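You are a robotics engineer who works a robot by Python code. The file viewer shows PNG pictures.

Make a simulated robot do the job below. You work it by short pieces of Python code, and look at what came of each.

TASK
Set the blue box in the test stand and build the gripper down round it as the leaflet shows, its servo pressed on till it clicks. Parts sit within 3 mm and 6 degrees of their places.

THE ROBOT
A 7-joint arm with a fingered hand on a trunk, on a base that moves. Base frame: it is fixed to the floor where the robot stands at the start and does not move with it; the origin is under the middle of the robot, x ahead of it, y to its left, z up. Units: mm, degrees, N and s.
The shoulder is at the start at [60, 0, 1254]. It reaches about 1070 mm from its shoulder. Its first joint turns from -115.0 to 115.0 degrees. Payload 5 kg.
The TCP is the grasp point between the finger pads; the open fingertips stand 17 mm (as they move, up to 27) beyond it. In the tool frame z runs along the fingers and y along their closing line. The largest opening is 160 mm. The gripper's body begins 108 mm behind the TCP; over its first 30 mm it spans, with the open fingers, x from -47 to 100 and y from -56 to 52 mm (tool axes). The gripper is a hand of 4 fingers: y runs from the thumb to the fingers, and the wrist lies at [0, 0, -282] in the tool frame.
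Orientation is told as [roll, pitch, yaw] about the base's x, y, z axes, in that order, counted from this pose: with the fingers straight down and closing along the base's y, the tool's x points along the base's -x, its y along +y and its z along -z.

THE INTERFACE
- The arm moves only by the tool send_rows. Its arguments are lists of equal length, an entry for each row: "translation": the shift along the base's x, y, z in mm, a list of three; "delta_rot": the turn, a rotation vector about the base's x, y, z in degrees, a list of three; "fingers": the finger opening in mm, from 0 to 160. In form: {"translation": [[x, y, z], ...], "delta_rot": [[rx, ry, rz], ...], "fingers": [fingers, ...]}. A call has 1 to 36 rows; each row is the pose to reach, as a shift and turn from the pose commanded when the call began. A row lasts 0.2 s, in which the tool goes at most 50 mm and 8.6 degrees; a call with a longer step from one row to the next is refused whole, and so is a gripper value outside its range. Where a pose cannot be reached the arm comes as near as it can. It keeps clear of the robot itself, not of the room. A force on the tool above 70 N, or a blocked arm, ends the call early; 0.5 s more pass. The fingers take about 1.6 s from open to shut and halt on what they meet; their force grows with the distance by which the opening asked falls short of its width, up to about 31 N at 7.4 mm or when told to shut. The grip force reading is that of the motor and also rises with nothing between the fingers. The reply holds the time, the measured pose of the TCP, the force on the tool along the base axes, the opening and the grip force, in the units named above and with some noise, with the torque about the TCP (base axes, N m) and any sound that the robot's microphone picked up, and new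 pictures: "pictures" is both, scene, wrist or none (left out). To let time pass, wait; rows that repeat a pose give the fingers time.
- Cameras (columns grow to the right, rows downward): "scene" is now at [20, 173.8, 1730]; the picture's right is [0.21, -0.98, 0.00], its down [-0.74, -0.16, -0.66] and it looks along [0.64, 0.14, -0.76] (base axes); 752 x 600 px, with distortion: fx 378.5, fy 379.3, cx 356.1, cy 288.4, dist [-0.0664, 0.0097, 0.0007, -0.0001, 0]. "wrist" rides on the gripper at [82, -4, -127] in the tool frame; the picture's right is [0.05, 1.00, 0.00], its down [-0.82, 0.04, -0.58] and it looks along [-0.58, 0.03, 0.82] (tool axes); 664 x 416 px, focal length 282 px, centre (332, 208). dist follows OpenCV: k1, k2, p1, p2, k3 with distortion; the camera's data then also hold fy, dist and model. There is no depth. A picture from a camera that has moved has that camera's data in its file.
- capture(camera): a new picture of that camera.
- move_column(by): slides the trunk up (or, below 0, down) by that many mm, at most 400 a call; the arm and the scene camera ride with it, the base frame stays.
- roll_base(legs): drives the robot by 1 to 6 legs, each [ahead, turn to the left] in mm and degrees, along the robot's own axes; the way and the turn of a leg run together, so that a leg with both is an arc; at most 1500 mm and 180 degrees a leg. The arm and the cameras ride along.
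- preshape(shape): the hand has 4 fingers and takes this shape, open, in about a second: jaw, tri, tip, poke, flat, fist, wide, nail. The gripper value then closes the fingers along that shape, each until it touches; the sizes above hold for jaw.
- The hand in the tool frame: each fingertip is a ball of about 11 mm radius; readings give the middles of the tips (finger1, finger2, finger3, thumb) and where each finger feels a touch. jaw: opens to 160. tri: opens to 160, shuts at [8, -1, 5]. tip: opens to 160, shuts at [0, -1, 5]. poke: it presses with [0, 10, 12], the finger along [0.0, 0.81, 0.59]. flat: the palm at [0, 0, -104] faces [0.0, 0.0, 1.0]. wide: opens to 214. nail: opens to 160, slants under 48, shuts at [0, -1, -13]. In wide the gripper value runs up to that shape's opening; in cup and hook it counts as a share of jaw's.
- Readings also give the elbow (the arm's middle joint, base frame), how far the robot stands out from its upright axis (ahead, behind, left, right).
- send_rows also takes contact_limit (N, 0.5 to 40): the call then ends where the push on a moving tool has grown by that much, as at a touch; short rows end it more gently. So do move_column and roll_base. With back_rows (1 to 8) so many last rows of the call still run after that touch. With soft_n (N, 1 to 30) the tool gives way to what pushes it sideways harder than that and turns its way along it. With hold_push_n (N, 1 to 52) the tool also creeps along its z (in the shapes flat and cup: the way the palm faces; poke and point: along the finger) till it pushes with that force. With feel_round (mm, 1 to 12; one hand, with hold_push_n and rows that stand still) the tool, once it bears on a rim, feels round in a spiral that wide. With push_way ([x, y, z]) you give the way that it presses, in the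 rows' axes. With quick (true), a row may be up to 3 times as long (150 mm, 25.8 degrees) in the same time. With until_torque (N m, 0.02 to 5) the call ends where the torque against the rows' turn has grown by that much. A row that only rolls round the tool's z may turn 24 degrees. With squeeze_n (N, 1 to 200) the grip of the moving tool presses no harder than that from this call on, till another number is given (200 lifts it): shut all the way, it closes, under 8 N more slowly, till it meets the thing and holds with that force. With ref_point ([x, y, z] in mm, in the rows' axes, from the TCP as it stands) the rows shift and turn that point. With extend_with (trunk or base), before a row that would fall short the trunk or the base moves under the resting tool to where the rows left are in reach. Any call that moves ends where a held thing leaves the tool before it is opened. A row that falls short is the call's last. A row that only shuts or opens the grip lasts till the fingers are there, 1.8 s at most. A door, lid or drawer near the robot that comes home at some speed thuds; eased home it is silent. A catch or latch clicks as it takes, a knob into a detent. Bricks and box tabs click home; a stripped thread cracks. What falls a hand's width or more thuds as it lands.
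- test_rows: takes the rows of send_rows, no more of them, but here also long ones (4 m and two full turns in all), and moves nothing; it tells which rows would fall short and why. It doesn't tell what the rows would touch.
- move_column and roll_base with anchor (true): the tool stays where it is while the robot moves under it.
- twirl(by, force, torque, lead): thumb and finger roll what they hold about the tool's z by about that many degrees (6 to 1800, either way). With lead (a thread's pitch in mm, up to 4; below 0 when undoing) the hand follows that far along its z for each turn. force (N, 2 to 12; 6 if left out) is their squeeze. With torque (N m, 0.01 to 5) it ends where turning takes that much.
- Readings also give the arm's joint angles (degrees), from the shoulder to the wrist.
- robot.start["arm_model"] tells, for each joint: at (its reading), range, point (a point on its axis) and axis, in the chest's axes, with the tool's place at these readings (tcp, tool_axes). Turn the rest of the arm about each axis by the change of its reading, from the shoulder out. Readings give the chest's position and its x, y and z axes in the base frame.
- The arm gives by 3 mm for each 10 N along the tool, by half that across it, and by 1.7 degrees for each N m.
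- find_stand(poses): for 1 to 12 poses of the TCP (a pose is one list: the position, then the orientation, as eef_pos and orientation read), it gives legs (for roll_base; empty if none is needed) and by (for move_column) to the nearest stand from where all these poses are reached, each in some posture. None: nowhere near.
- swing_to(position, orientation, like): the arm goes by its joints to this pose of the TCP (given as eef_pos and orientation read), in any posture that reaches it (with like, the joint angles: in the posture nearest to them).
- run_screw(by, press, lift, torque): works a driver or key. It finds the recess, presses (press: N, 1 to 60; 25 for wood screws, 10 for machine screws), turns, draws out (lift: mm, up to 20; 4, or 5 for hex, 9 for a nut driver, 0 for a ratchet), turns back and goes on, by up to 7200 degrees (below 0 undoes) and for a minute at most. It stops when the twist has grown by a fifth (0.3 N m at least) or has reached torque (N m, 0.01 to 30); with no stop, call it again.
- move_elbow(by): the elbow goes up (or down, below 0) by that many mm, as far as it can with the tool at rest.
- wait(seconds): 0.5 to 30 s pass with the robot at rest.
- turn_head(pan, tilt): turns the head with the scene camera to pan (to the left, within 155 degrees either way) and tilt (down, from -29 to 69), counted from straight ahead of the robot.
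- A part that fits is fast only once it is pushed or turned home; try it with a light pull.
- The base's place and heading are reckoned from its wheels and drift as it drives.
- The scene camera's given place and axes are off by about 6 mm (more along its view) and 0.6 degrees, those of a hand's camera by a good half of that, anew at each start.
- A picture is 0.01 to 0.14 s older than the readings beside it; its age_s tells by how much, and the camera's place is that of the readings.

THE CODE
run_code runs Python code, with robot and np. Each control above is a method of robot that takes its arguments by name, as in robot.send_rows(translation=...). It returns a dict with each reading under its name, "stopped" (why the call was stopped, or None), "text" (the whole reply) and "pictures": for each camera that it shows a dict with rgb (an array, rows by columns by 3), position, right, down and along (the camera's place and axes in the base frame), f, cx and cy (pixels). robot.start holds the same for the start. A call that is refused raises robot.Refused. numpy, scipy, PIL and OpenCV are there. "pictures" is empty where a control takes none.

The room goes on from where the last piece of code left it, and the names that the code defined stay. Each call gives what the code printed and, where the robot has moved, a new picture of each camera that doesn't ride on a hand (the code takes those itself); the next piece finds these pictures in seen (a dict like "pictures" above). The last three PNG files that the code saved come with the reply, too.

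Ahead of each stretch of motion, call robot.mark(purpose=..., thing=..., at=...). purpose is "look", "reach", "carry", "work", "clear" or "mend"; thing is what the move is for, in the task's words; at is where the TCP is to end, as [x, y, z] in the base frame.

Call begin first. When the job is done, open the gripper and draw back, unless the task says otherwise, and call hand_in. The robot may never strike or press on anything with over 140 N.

Request:
begin()

```text
The code runs in /workdir/runs/start0.
time_s: 0.0
eef_pos: [465.9, -241.6, 974.3]
orientation: [0.0, 0.0, 0.0]
contact_force: [0.4, -0.4, 0.2]
moment: [0.0, 0.01, 0.02]
gripper_width: 160.1
grip_force: 0.0
shape: jaw
fingertips: [[30.3, 90.1, 7.5], [0.1, 89.8, 7.1], [-30.0, 90.4, 6.7], [0.6, -92.8, 4.6]]
joint angles: [38.5, 30.7, 9.0, 117.6, -18.2, 37.5, -123.2]
elbow: [241.7, -140.8, 1571.2]
trunk travel left (down, up): [-863.0, 127.0]
robot x, y, heading: [-1.0, -0.7, 0.1]
stands out: [529.0, 302.0, 345.0, 350.0]
chest position: [-0.1, -0.0, 1254.0]
chest axes: [[1.0, 0.0, 0.0], [0.0, 1.0, 0.0], [0.0, 0.0, 1.0]]
head pan, tilt: [12.3, 49.0]
at 0 s; pictures: scene
```

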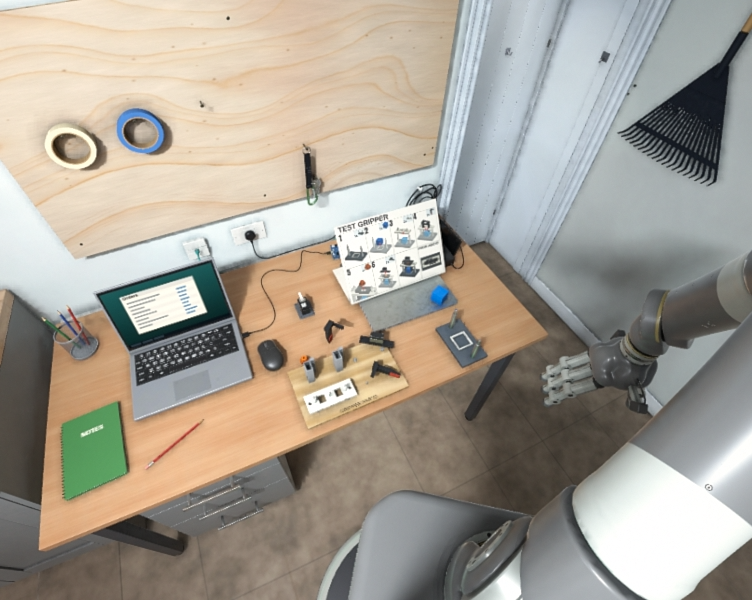

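```python
import numpy as np, cv2
from PIL import Image
s=robot.start
for k,v in s.items():
    if k not in('pictures','text'): print(k,v)
print(s['pictures'].keys())
r=robot.capture(camera='scene')
p=r['pictures']['scene']
for k,v in p.items():
    if k!='rgb': print(k,v)
im=Image.fromarray(p['rgb'])
im.crop((270,180,510,440)).resize((1200,1300),Image.LANCZOS).save('a.png')
r2=robot.capture(camera='wrist')
Image.fromarray(r2['pictures']['wrist']['rgb']).save('b.png')
for k,v in r2['pictures']['wrist'].items():
    if k!='rgb': print(k,v)
```

```text
stopped None
time_s 0.0
eef_pos [465.9, -241.6, 974.3]
orientation [0.0, 0.0, 0.0]
contact_force [0.4, -0.4, 0.2]
moment [0.0, 0.01, 0.02]
gripper_width 160.1
grip_force 0.0
shape jaw
fingertips [[30.3, 90.1, 7.5], [0.1, 89.8, 7.1], [-30.0, 90.4, 6.7], [0.6, -92.8, 4.6]]
joint angles [38.5, 30.7, 9.0, 117.6, -18.2, 37.5, -123.2]
elbow [241.7, -140.8, 1571.2]
trunk travel left (down, up) [-863.0, 127.0]
robot x, y, heading [-1.0, -0.7, 0.1]
stands out [529.0, 302.0, 345.0, 350.0]
chest position [-0.1, -0.0, 1254.0]
chest axes [[1.0, 0.0, 0.0], [0.0, 1.0, 0.0], [0.0, 0.0, 1.0]]
head pan, tilt [12.3, 49.0]
arm_model {'at': [38.55, 30.67, 8.97, 117.62, -18.19, 37.48, -123.2], 'range': [[-112.0, 112.0], [-18.0, 155.0], [-147.0, 147.0], [2.0, 147.0], [-164.0, 164.0], [-164.0, 164.0], [-172.0, 172.0]], 'point': [[59.9, 0.0, -99.9], [59.9, 0.0, 0.1], [106.2, -36.8, 99.9], [244.4, -139.0, 312.9], [333.9, -184.5, 227.5], [464.9, -241.7, 1.6], [464.9, -241.7, -68.4]], 'axis': [[0.0, 0.0, -1.0], [0.6232, 0.7821, 0.0], [0.3989, -0.3178, 0.8602], [0.5107, 0.8561, 0.0795], [0.4899, -0.2137, -0.8452], [0.4741, 0.7246, -0.5002], [0.0001, -0.0001, -1.0]], 'slides': [False, False, False, False, False, False, False], 'tcp': [464.9, -241.7, -280.2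], 'tool_axes': [[-1.0, -0.0001, -0.0001], [-0.0001, 1.0, -0.0001], [0.0001, -0.0001, -1.0]]}
dict_keys(['scene', 'wrist'])
position [  20.   173.8 1730. ]
right [ 0.2122 -0.9772  0.    ]
down [-0.7379 -0.1602 -0.6556]
along [ 0.6406  0.1392 -0.7551]
f 378.5
cx 356.1
cy 288.4
fy 379.3
dist [-0.0664  0.0097  0.0007 -0.0001  0.    ]
model radial
age_s 0.036
position [ 382.8 -246.2 1101. ]
right [-5.200e-02  9.987e-01 -7.000e-04]
down [0.8159 0.0429 0.5765]
along [ 0.5759  0.0294 -0.817 ]
f 282.0
cx 332.0
cy 208.0
age_s 0.018
at 0 s; pictures: a.png, b.png
```

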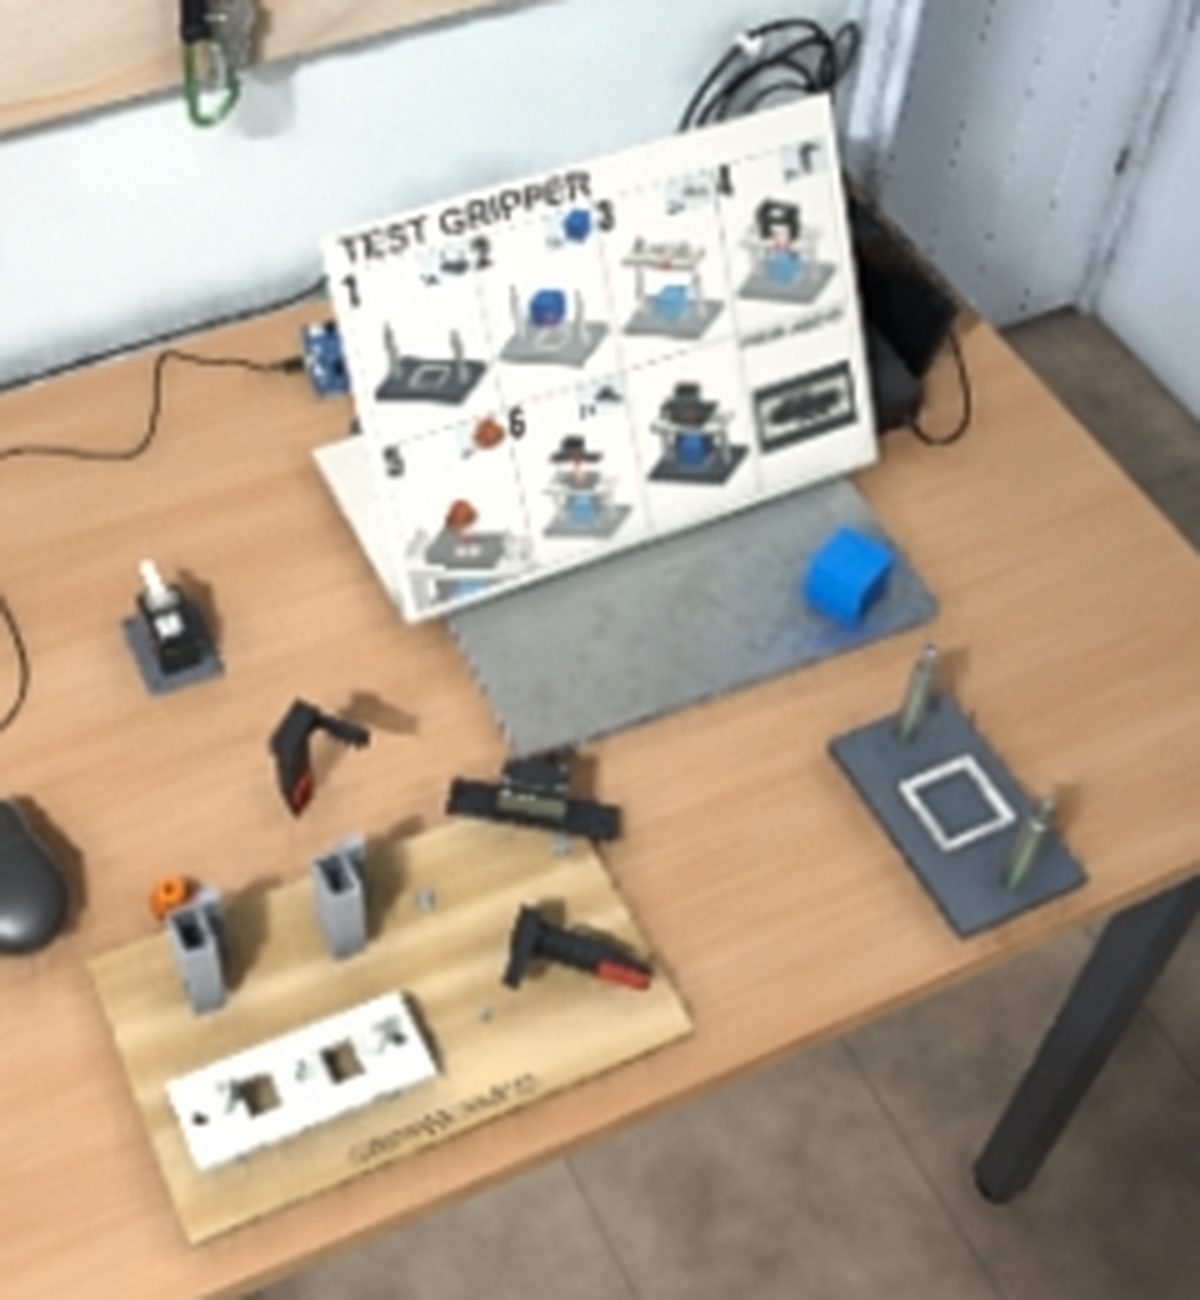

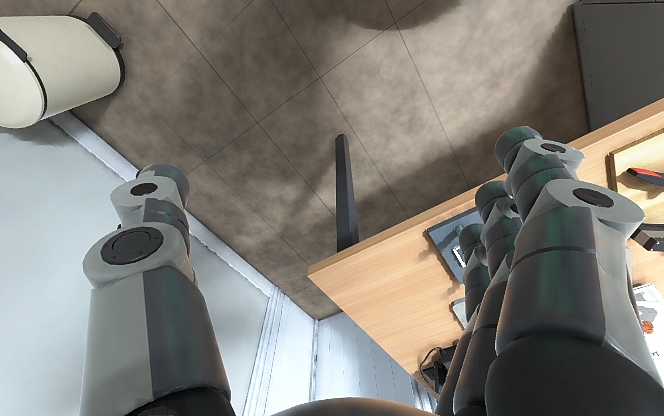

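```python
def ray(p,u,v):
    f=p['f']; fy=p.get('fy',f)
    if p.get('dist') is not None:
        K=np.array([[f,0,p['cx']],[0,fy,p['cy']],[0,0,1]],float)
        x,y=cv2.undistortPoints(np.array([[[u,v]]],float),K,np.array(p['dist'],float))[0,0]
    else:
        x,y=(u-p['cx'])/f,(v-p['cy'])/fy
    d=np.array(p['along'])+x*np.array(p['right'])+y*np.array(p['down'])
    return np.array(p['position'],float),d/np.linalg.norm(d)
def onz(p,u,v,z):
    o,d=ray(p,u,v); return o+d*(z-o[2])/d[2]
def proj(p,X):
    X=np.atleast_2d(np.array(X,float))-np.array(p['position'])
    c=np.stack([X@np.array(p['right']),X@np.array(p['down']),X@np.array(p['along'])],1)
    f=p['f']; fy=p.get('fy',f)
    K=np.array([[f,0,p['cx']],[0,fy,p['cy']],[0,0,1]],float)
    dist=np.array(p['dist'],float) if p.get('dist') is not None else np.zeros(5)
    return cv2.projectPoints(c,np.zeros(3),np.zeros(3),K,dist)[0][:,0]
def tri(obs):
    A=np.zeros((3,3));b=np.zeros(3);R=[]
    for p,u,v in obs:
        o,d=ray(p,u,v);M=np.eye(3)-np.outer(d,d);A+=M;b+=M@o;R.append((o,M))
    X=np.linalg.solve(A,b)
    return X,[round(float(np.linalg.norm(M@(X-o))),1) for o,M in R]
np.set_printoptions(precision=1,suppress=True,linewidth=160)
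S0=p; W0=r2['pictures']['wrist']
print(tri([(S0,548,336),(W0,308,266)]))
print(tri([(S0,463,367),(W0,481,207)]), tri([(S0,487,355),(W0,426,231)]))
for z in (720,750):
  print(z)
  for n,(u,v) in dict(corner=(548,336),fl=(39,549),stand=(461,340),box=(439,298),base=(330,396),h1=(311,380),h2=(339,369),servo=(305,312),leafL=(352,304),leafR=(445,272),f1=(330,340),f2=(385,374),br=(377,342)).items():
    print(n,onz(S0,u,v,z))
```

```text
(array([ 785.3, -275.3,  737.4]), [9.9, 9.9])
(array([612.6, -13.5, 759.6]), [2.1, 2.1]) (array([667.2, -82.3, 757. ]), [4.1, 4.1])
720
corner [ 810.  -290.7  720. ]
fl [-58.1 908.9 720. ]
stand [735.9 -11.8 720. ]
box [894.9  69.6 720. ]
base [465.5 346.7 720. ]
h1 [502.  413.9 720. ]
h2 [554.8 342.4 720. ]
servo [738.2 505.4 720. ]
leafL [805.1 358.7 720. ]
leafR [1024.6   56.7  720. ]
f1 [648.5 394.9 720. ]
f2 [567.5 205.2 720. ]
br [672.7 248.3 720. ]
750
corner [ 786.5 -276.9  750. ]
fl [-55.7 887.1 750. ]
stand [714.7  -6.3 750. ]
box [868.9  72.7 750. ]
base [452.3 341.6 750. ]
h1 [487.7 406.8 750. ]
h2 [538.9 337.4 750. ]
servo [716.8 495.6 750. ]
leafL [781.8 353.2 750. ]
leafR [994.7  60.2 750. ]
f1 [629.8 388.3 750. ]
f2 [551.2 204.2 750. ]
br [653.3 246.  750. ]
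at 0 s; pictures: none, as the robot has not moved
```

```python
from scipy.spatial.transform import Rotation as Rot, Slerp
R0=np.diag([-1.,1,-1])
def Rof(o): return Rot.from_euler('xyz',o,degrees=True).as_matrix()@R0
def ori(R): return Rot.from_matrix(R@R0.T).as_euler('xyz',degrees=True)
ST={'r':robot.start}
def pose():
    r=ST['r']; return np.array(r['eef_pos'],float),Rof(r['orientation'])
def show(r):
    print('t',r.get('time_s'),'pos',r['eef_pos'],'ori',r['orientation'],'F',r['contact_force'],'M',r.get('moment'),'w',r['gripper_width'],'gf',r['grip_force'],'stop',r['stopped'])
def upd(r,quiet=False):
    ST['r']=r
    if not quiet: show(r)
    return r
def avgcap(cam,n=6):
    ps=[robot.capture(camera=cam)['pictures'][cam] for i in range(n)]
    q=dict(ps[-1]); q['rgb']=np.clip(np.mean([x['rgb'].astype(float) for x in ps],0)+.5,0,255).astype(np.uint8)
    q['position']=np.mean([x['position'] for x in ps],0)
    return q
def crop(p,box,s,name,flip=False,gamma=1.0,grid=False):
    a=p['rgb']
    if gamma!=1: a=(255*(a/255.)**gamma).astype(np.uint8)
    im=Image.fromarray(a).crop(box); im=im.resize((int(im.width*s),int(im.height*s)),Image.BICUBIC)
    if flip: im=im.rotate(180)
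    if name: im.save(name)
    return im
S1=avgcap('scene',12)
crop(S1,(410,270,510,380),10,'a.png')
crop(S1,(280,280,420,430),8,'b.png',gamma=0.7)
crop(S1,(325,190,455,310),9,'c.png')
```

```text
at 0 s; pictures: a.png, b.png, c.png
```

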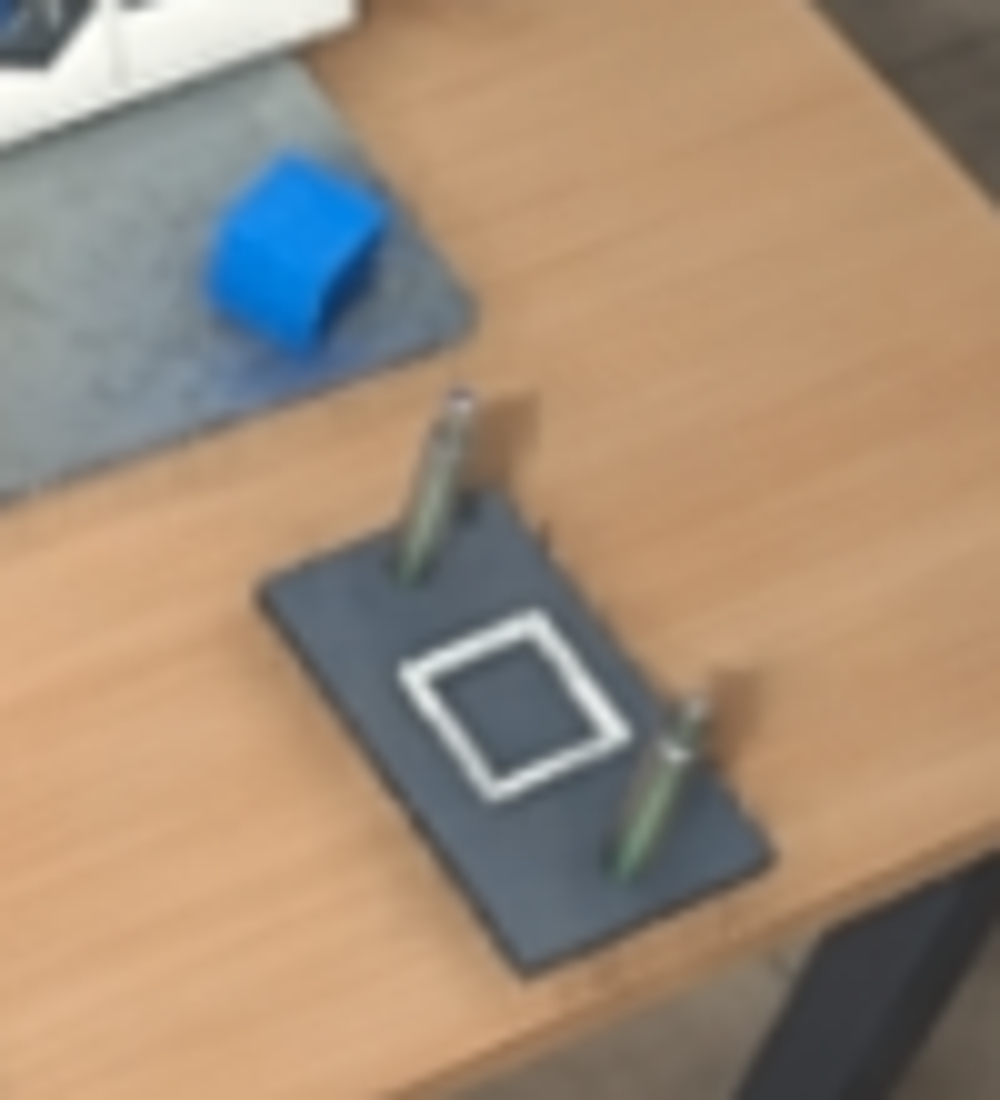

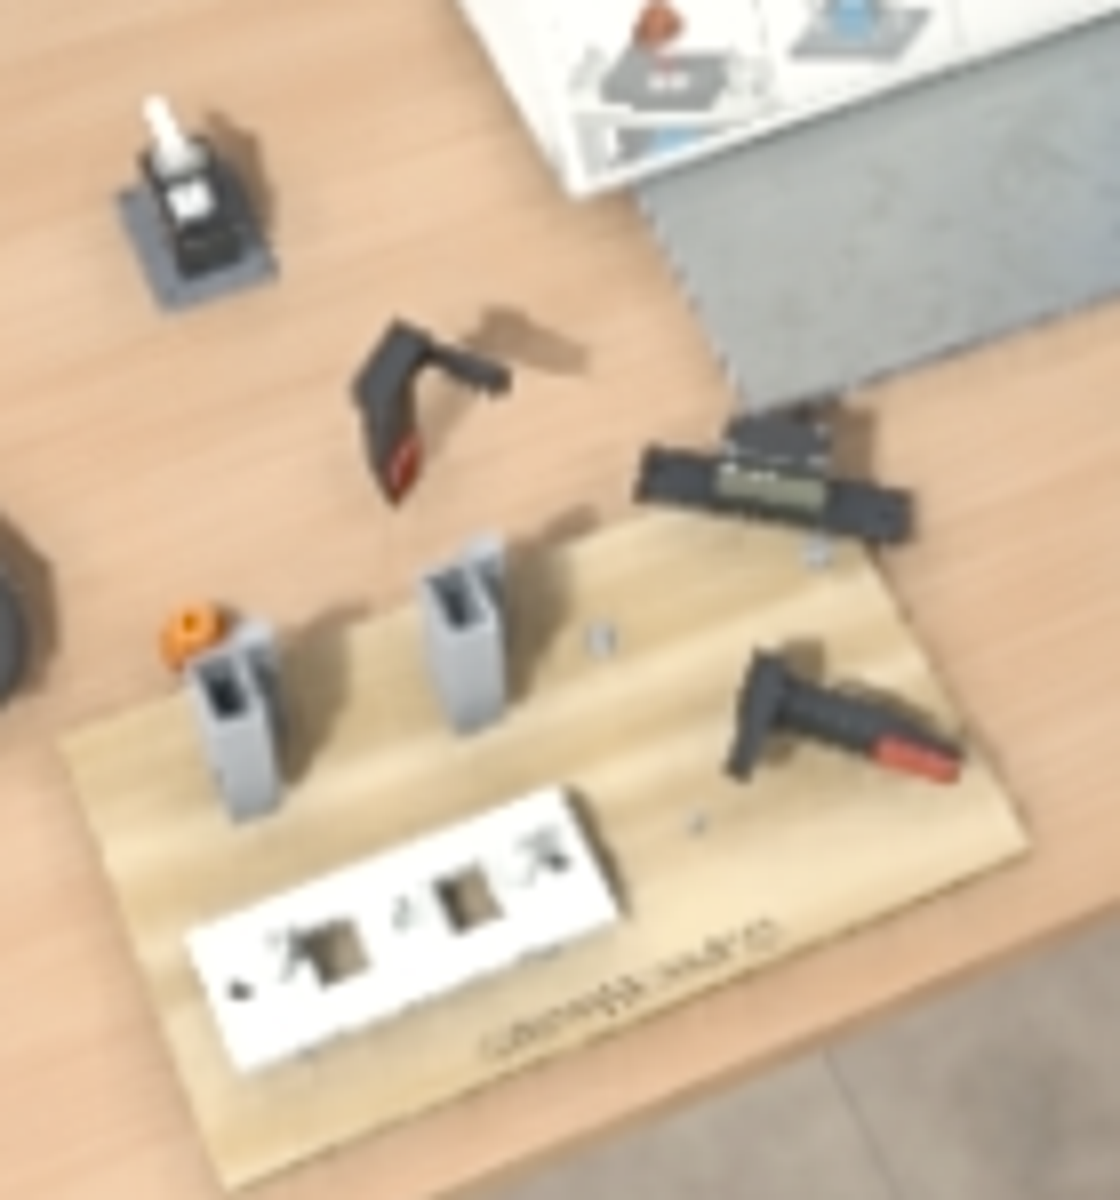

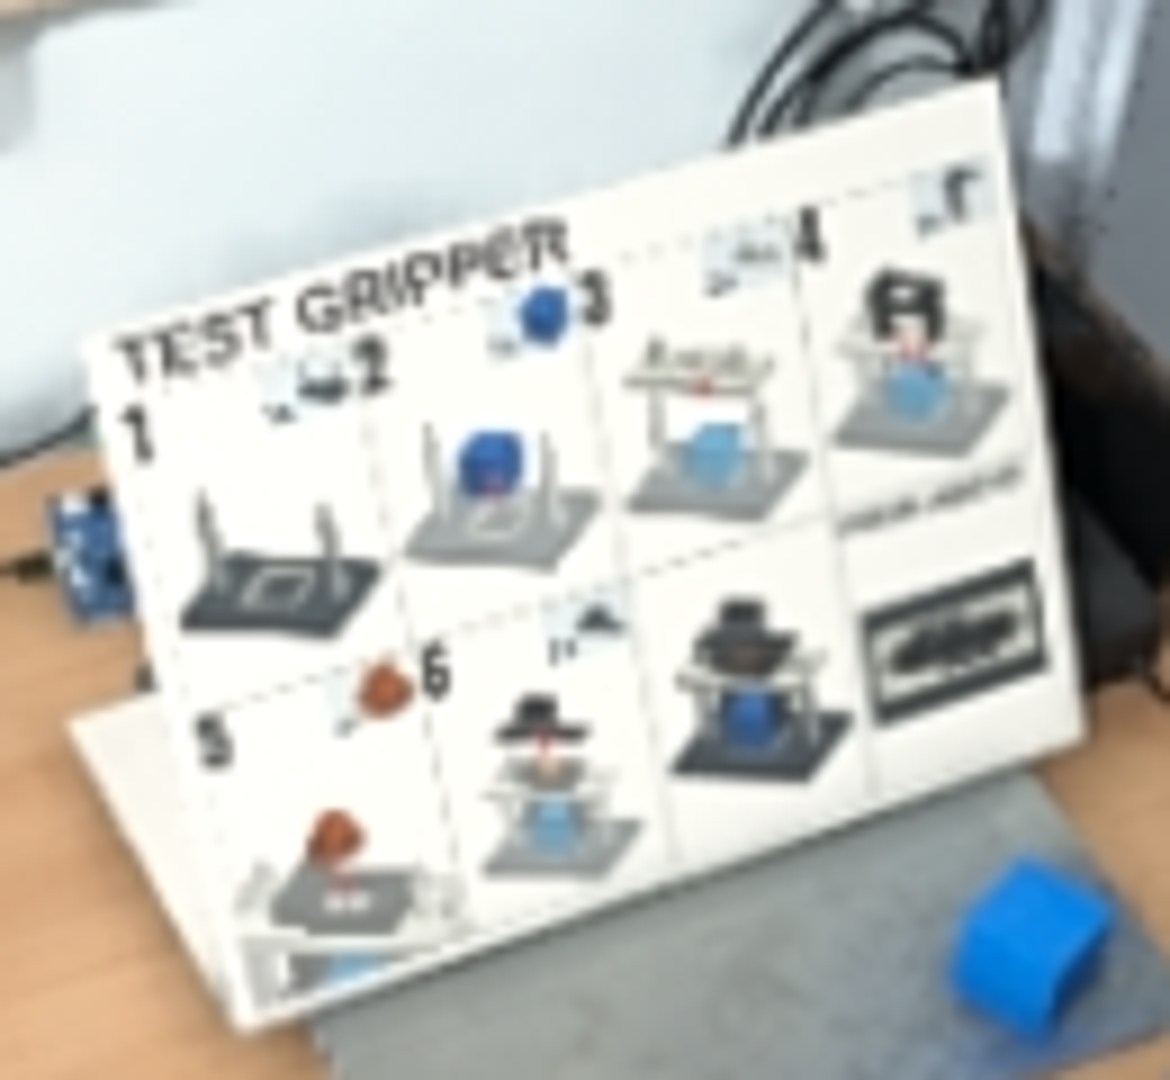

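```python
def c2p(x,y,box,s): return (box[0]+x/s-0.5,box[1]+y/s-0.5)
B=(410,270,510,380)
for n,(x,y,z) in dict(c1=(255,590,758),c2=(497,490,758),c3=(775,850,758),c4=(525,968,758),p1=(410,575,758),p2=(622,875,758),s1=(402,668,758),s2=(540,610,758),s3=(630,738,758),s4=(493,800,758),
   b_t1=(290,152,790),b_t2=(392,212,790),b_t3=(325,290,790),b_t4=(222,225,790),b_b3=(305,355,752),b_b4=(205,290,752)).items():
    print(n,onz(S1,*c2p(x,y,B,10),z))
print(proj(S1,[onz(S1,*c2p(622,875,B,10),758)+[0,0,h] for h in (60,70,80,90,100)])*10-np.array(B[:2])*10+5)
B=(325,190,455,310)
for n,(x,y,z) in dict(bl=(240,1028,752),br=(1085,740,752),tl=(82,335,930),tr=(995,80,930)).items():
    print(n,onz(S1,*c2p(x,y,B,9),z))
```

```text
c1 [735.2  76.9 758. ]
c2 [790.4   3.8 758. ]
c3 [673.2 -83.3 758. ]
c4 [617.7 -11.2 758. ]
p1 [751.1  29.5 758. ]
p2 [655.1 -38.4 758. ]
s1 [715.4  30.  758. ]
s2 [746.2 -11.2 758. ]
s3 [704.2 -39.8 758. ]
s4 [673.3   0.4 758. ]
b_t1 [891.6  82.6 790. ]
b_t2 [872.3  47.7 790. ]
b_t3 [834.2  67.2 790. ]
b_t4 [854.8 102.2 790. ]
b_b3 [837.7  67.5 752. ]
b_b4 [858.6 102.5 752. ]
[[670.9 765.5]
 [679.5 746.3]
 [688.2 726.9]
 [697.  707.1]
 [706.  687.1]]
bl [780.8 355.8 752. ]
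br [994.1  60.3 752. ]
tl [943.4 449.6 930. ]
tr [1171.9  136.6  930. ]
at 0 s; pictures: none, as the robot has not moved
```

```python
def mkrows(way,p0=None,Rs=None,f0=None,v=40,w=7.5,ease=True,nmin=2):
    """way: list of (pos,R,fingers). smooth rows through the waypoints"""
    P,R=pose()
    if p0 is not None: P=np.array(p0,float)
    if Rs is not None: R=Rs
    f=ST.get('f',160) if f0 is None else f0
    pts=[(P,R,f)]+[(np.array(a,float),b,c) for a,b,c in way]
    L=[0]
    for a,b in zip(pts[:-1],pts[1:]):
        L.append(L[-1]+max(np.linalg.norm(b[0]-a[0])/v,np.degrees(Rot.from_matrix(b[1]@a[1].T).magnitude())/w,1e-3))
    L=np.array(L); T=L[-1]
    n=max(nmin,int(np.ceil(T+(1.5 if ease else 0))))
    if ease and n>=4:
        wts=np.ones(n); wts[0]=0.5; wts[-1]=0.35; wts[-2]=0.75
        while T/wts.sum()>1.0:
            n+=1; wts=np.ones(n); wts[0]=0.5; wts[-1]=0.35; wts[-2]=0.75
        ss=np.cumsum(wts)/wts.sum()*T
    else: ss=np.arange(1,n+1)/n*T
    sl=Slerp(L,Rot.from_matrix([q[1] for q in pts]))
    tr=[];dr=[];fi=[]
    for s_ in ss:
        s_=min(s_,T)
        X=np.array([np.interp(s_,L,[q[0][k] for q in pts]) for k in range(3)])
        tr.append((X-P).round(2).tolist())
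        dr.append(Rot.from_matrix(sl(s_).as_matrix()@R.T).as_rotvec(degrees=True).round(3).tolist())
        fi.append(round(float(np.interp(s_,L,[q[2] for q in pts])),1))
    return dict(translation=tr,delta_rot=dr,fingers=fi)
def go(way,v=40,w=7.5,ease=True,hold=0,f0=None,nmin=2,**kw):
    rows=mkrows(way,v=v,w=w,ease=ease,f0=f0,nmin=nmin)
    for k in rows: rows[k]+= [rows[k][-1]]*hold
    r=robot.send_rows(**rows,**kw); ST['f']=rows['fingers'][-1]
    return upd(r)
def test(way,**kw):
    r=robot.test_rows(**mkrows(way,**kw)); print(r['text'])
def Y(yaw): return Rof([0,0,yaw])
NT=lambda n,t,z: np.array([n*.81-t*.586,n*.586+t*.81,z])
robot.mark(purpose='reach',thing='blue box',at=[863,75,775])
upd(robot.preshape(shape='tip'))
ST['f']=160
P1=NT(510,-415,950)
test([(P1,Y(36),160),(NT(690,-420,900),Y(45),160),([863,75,775],Y(61),80)])
r=go([(P1,Y(36),160)])
W1=avgcap('wrist',4)
crop(W1,(0,0,664,416),2,'a.png',flip=True)
```

```text
t 0.9 pos [465.9, -241.6, 974.3] ori [0.0, 0.0, 0.0] F [0.1, 0.9, -0.1] M [0.01, 0.03, -0.01] w 160.1 gf 0.1 stop None
would fall short: row 15, 16, 17 (row 15: the arm is stretched; short by 30.0 mm and 3.0 degrees; no clear posture reaches the last pose from here; it does with the base 100.0 mm ahead and 0.0 to the left and the trunk moved by -150.0; it does with the tool turned by [8.0, -29.0, 0.0] degrees about the base axes; with extend_with the robot looks for a place from which the rows are in reach)
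fingertips at the last pose, as now bent (base frame): [[740.0, 108.0, 788.0], [783.0, 119.0, 768.0], [769.0, 161.0, 788.0], [943.0, 30.0, 771.0]]
t 3.2 pos [658.6, -38.0, 949.8] ori [0.0, 0.2, 35.8] F [-0.1, 0.6, -0.5] M [-0.01, -0.02, -0.01] w 160.1 gf 0.2 stop None
at 3 s; pictures: scene, a.png
```

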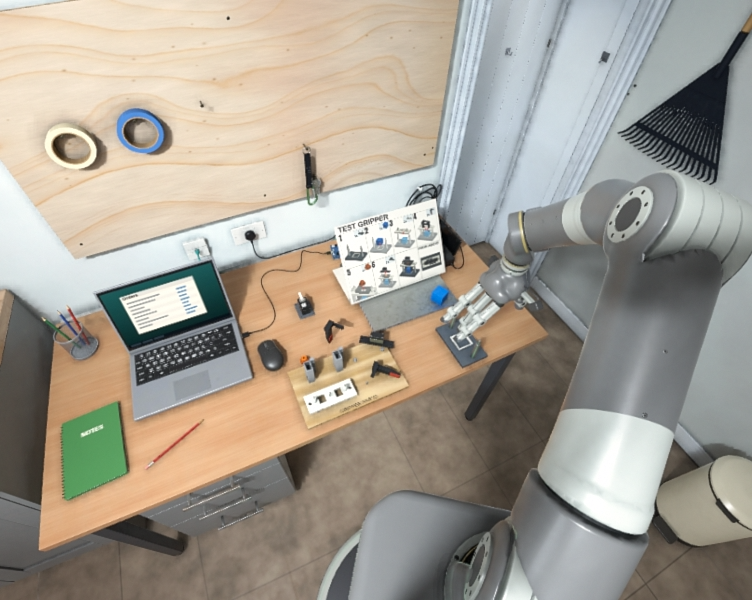

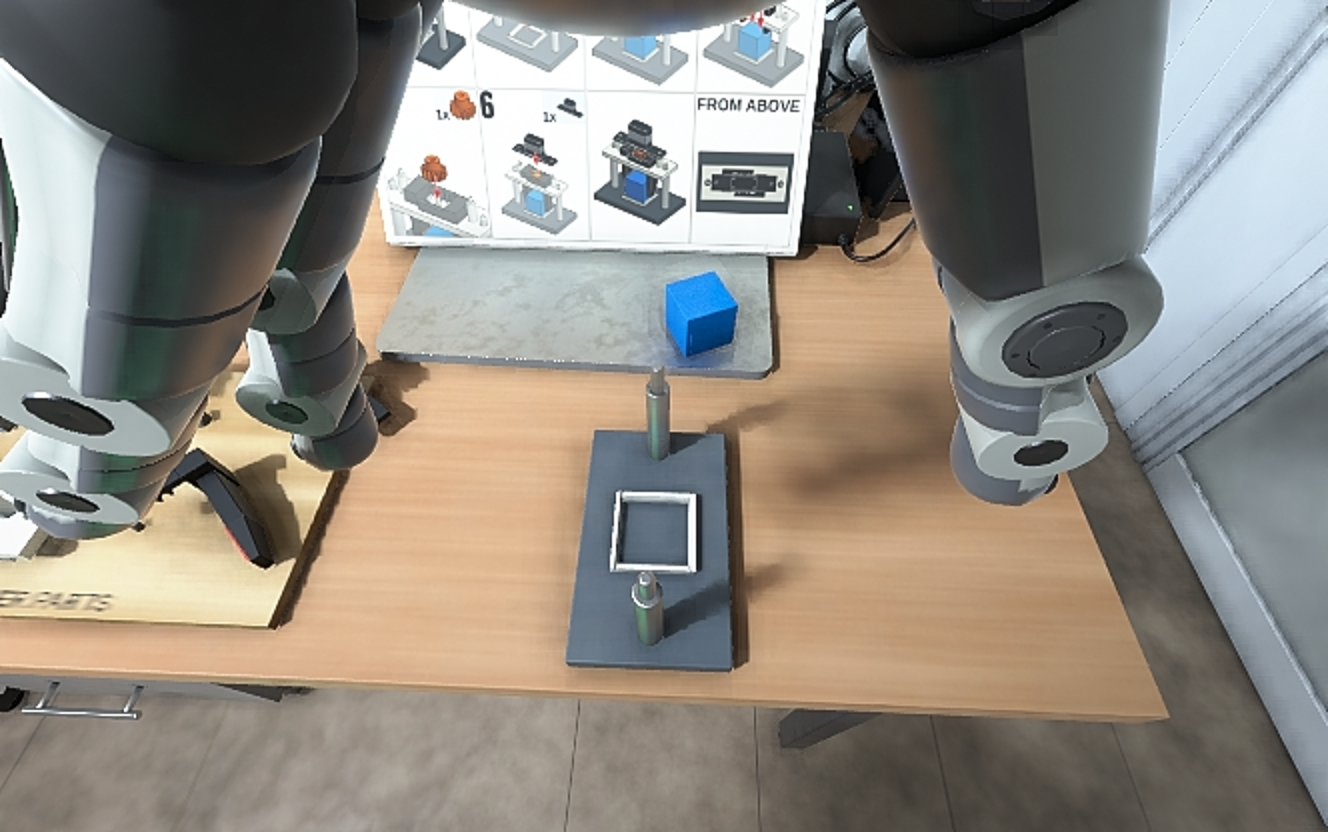

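```python
def fcrop(p,box,s,name,gamma=1.0):
    # box in flipped-picture pixel coordinates
    a=p['rgb'][::-1,::-1]
    if gamma!=1: a=(255*(a/255.)**gamma).astype(np.uint8)
    im=Image.fromarray(np.ascontiguousarray(a)).crop(box); im=im.resize((int(im.width*s),int(im.height*s)),Image.BICUBIC)
    if name: im.save(name)
    return im
def f2p(x,y,box=(0,0),s=2): return (663-(box[0]+x/s-0.5),415-(box[1]+y/s-0.5))
fcrop(W1,(185,0,415,130),6,'a.png')
fcrop(W1,(270,120,400,345),5,'b.png')
print('drawer',onz(S1,295,488,0),onz(S1,295,488,100),'leg',onz(S1,470,418,0))
print(robot.find_stand(poses=[[863,75,775,0,0,61],[705,-5,900,0,0,36],[630,388,780,0,0,36],[452,342,780,0,0,36]])['text'])
```

```text
drawer [348.2 508.5   0. ] [329.2 489.1 100. ] leg [ 812.6 -203.7    0. ]
legs: [[225.0, 0.0]]
by: 0.0
at 3 s; pictures: scene, a.png, b.png
```

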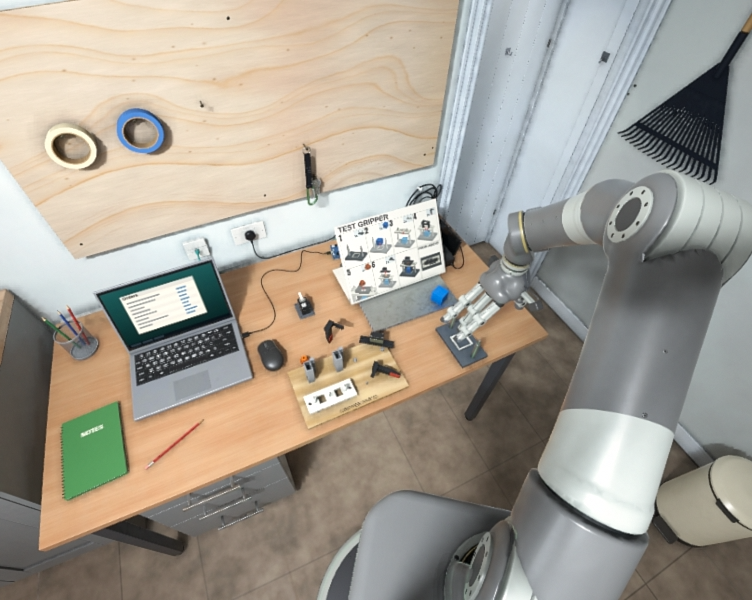

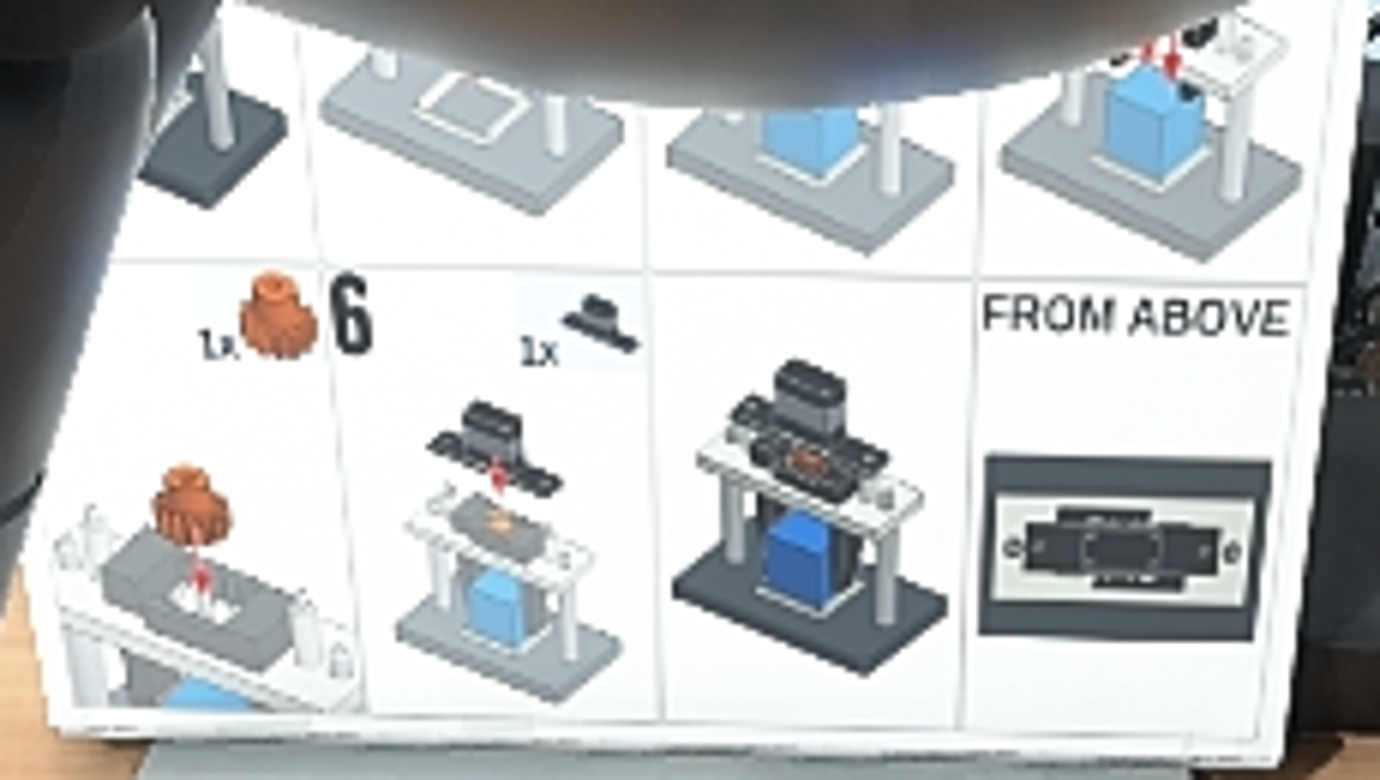

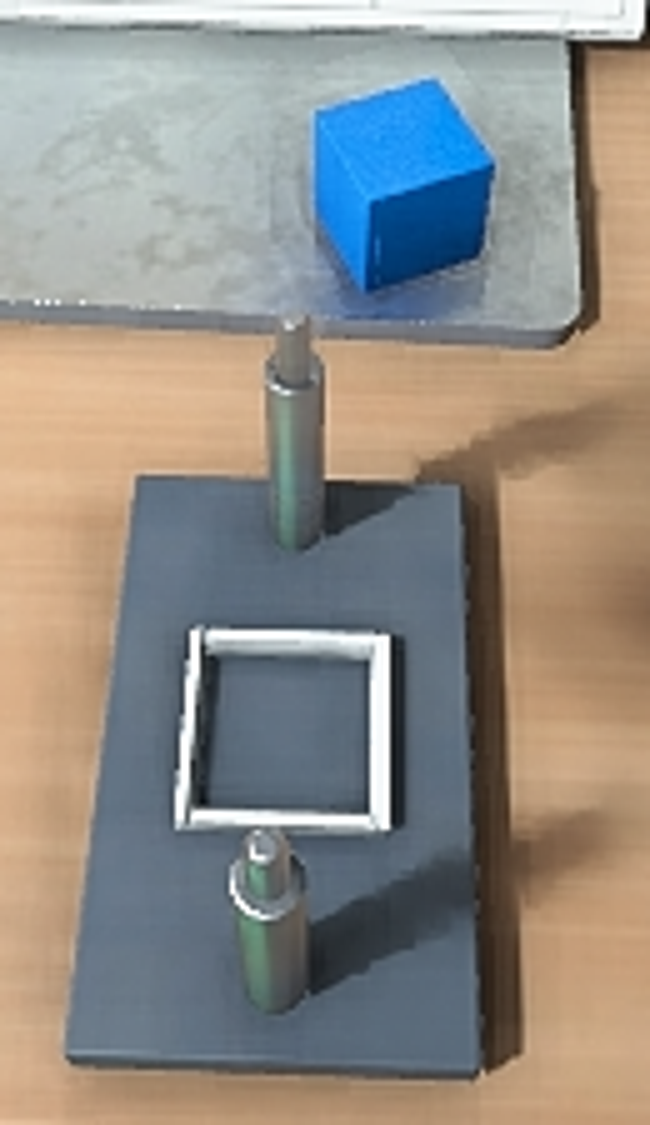

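```python
robot.mark(purpose='reach',thing='blue box',at=[863,75,775])
upd(robot.move_column(by=-200,anchor=True))
r=upd(robot.roll_base(legs=[[130,0]]))
print(r['robot x, y, heading'],r['stands out'],r['joint angles'])
P2=NT(690,-425,930)
test([(P2,Y(38),160),([863,75,775],Y(61),80)])
r=go([(P2,Y(38),160)])
W2=avgcap('wrist',4)
fcrop(W2,(0,0,664,416),2,'a.png')
```

```text
t 6.6 pos [658.7, -38.1, 950.2] ori [0.0, 0.1, 35.7] F [0.1, 0.2, -0.3] M [-0.02, 0.02, 0.01] w 160.1 gf 0.1 stop None
t 8.0 pos [789.3, -38.5, 950.9] ori [0.0, 0.1, 35.8] F [-0.4, -0.3, 0.1] M [0.01, -0.05, -0.01] w 160.1 gf 0.0 stop None
[134.0, -0.3, 0.1] [732.0, 302.0, 345.0, 345.0] [17.2, 31.5, 19.2, 85.6, -32.3, 76.4, -143.3]
every row is in reach
fingertips at the last pose, as now bent (base frame): [[741.0, 109.0, 789.0], [785.0, 119.0, 769.0], [770.0, 161.0, 789.0], [945.0, 30.0, 770.0]]
t 9.4 pos [807.3, 63.4, 929.4] ori [0.1, 0.0, 38.1] F [-0.9, -0.7, -0.8] M [-0.01, -0.02, -0.01] w 160.1 gf 0.0 stop None
at 9 s; pictures: scene, a.png
```

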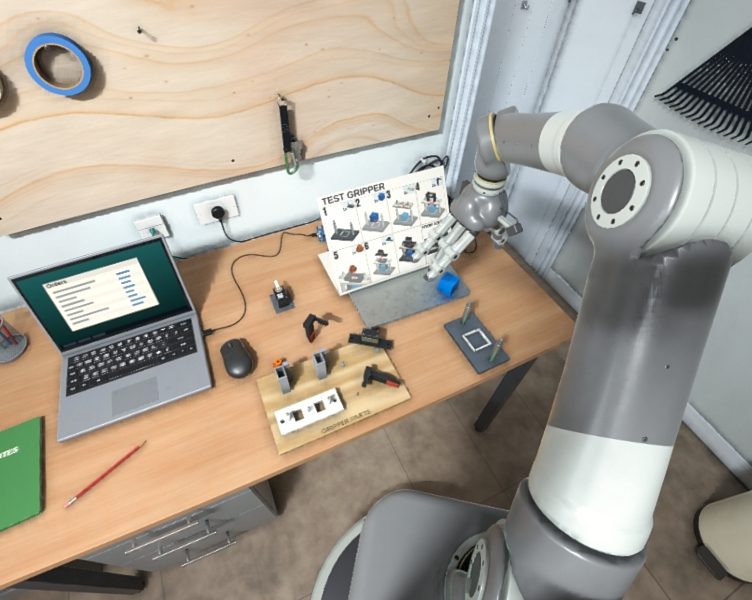

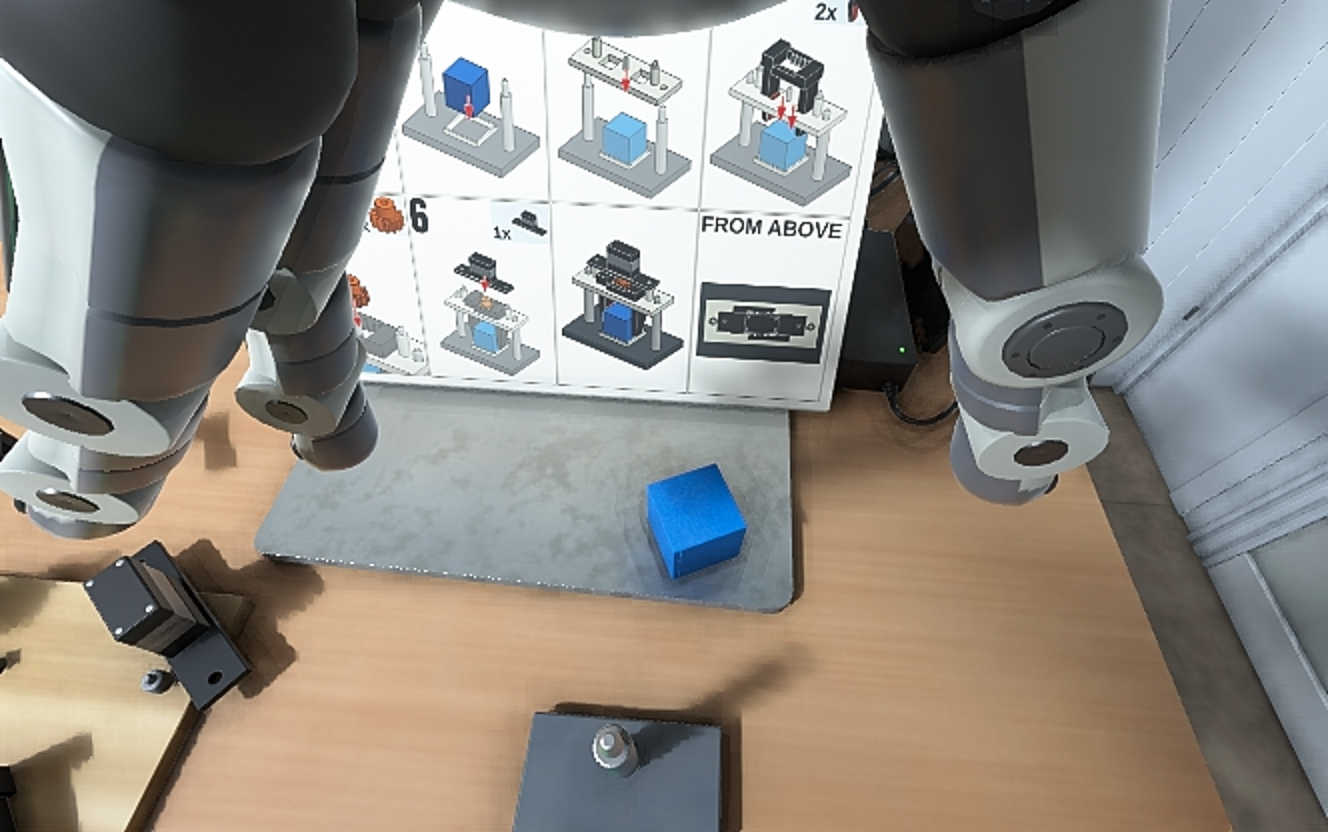

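```python
S2=avgcap('scene',12)
fcrop(W2,(195,0,440,205),6,'a.png')
im1=fcrop(W2,(310,220,390,300),8,None); im2=fcrop(W2,(30,260,140,370),6,None,gamma=0.6)
im=Image.new('RGB',(1300,660)); im.paste(im1,(0,0)); im.paste(im2,(640,0)); im.save('b.png')
crop(S2,(250,270,420,450),7,'c.png',gamma=0.75)
```

```text
at 9 s; pictures: a.png, b.png, c.png
```

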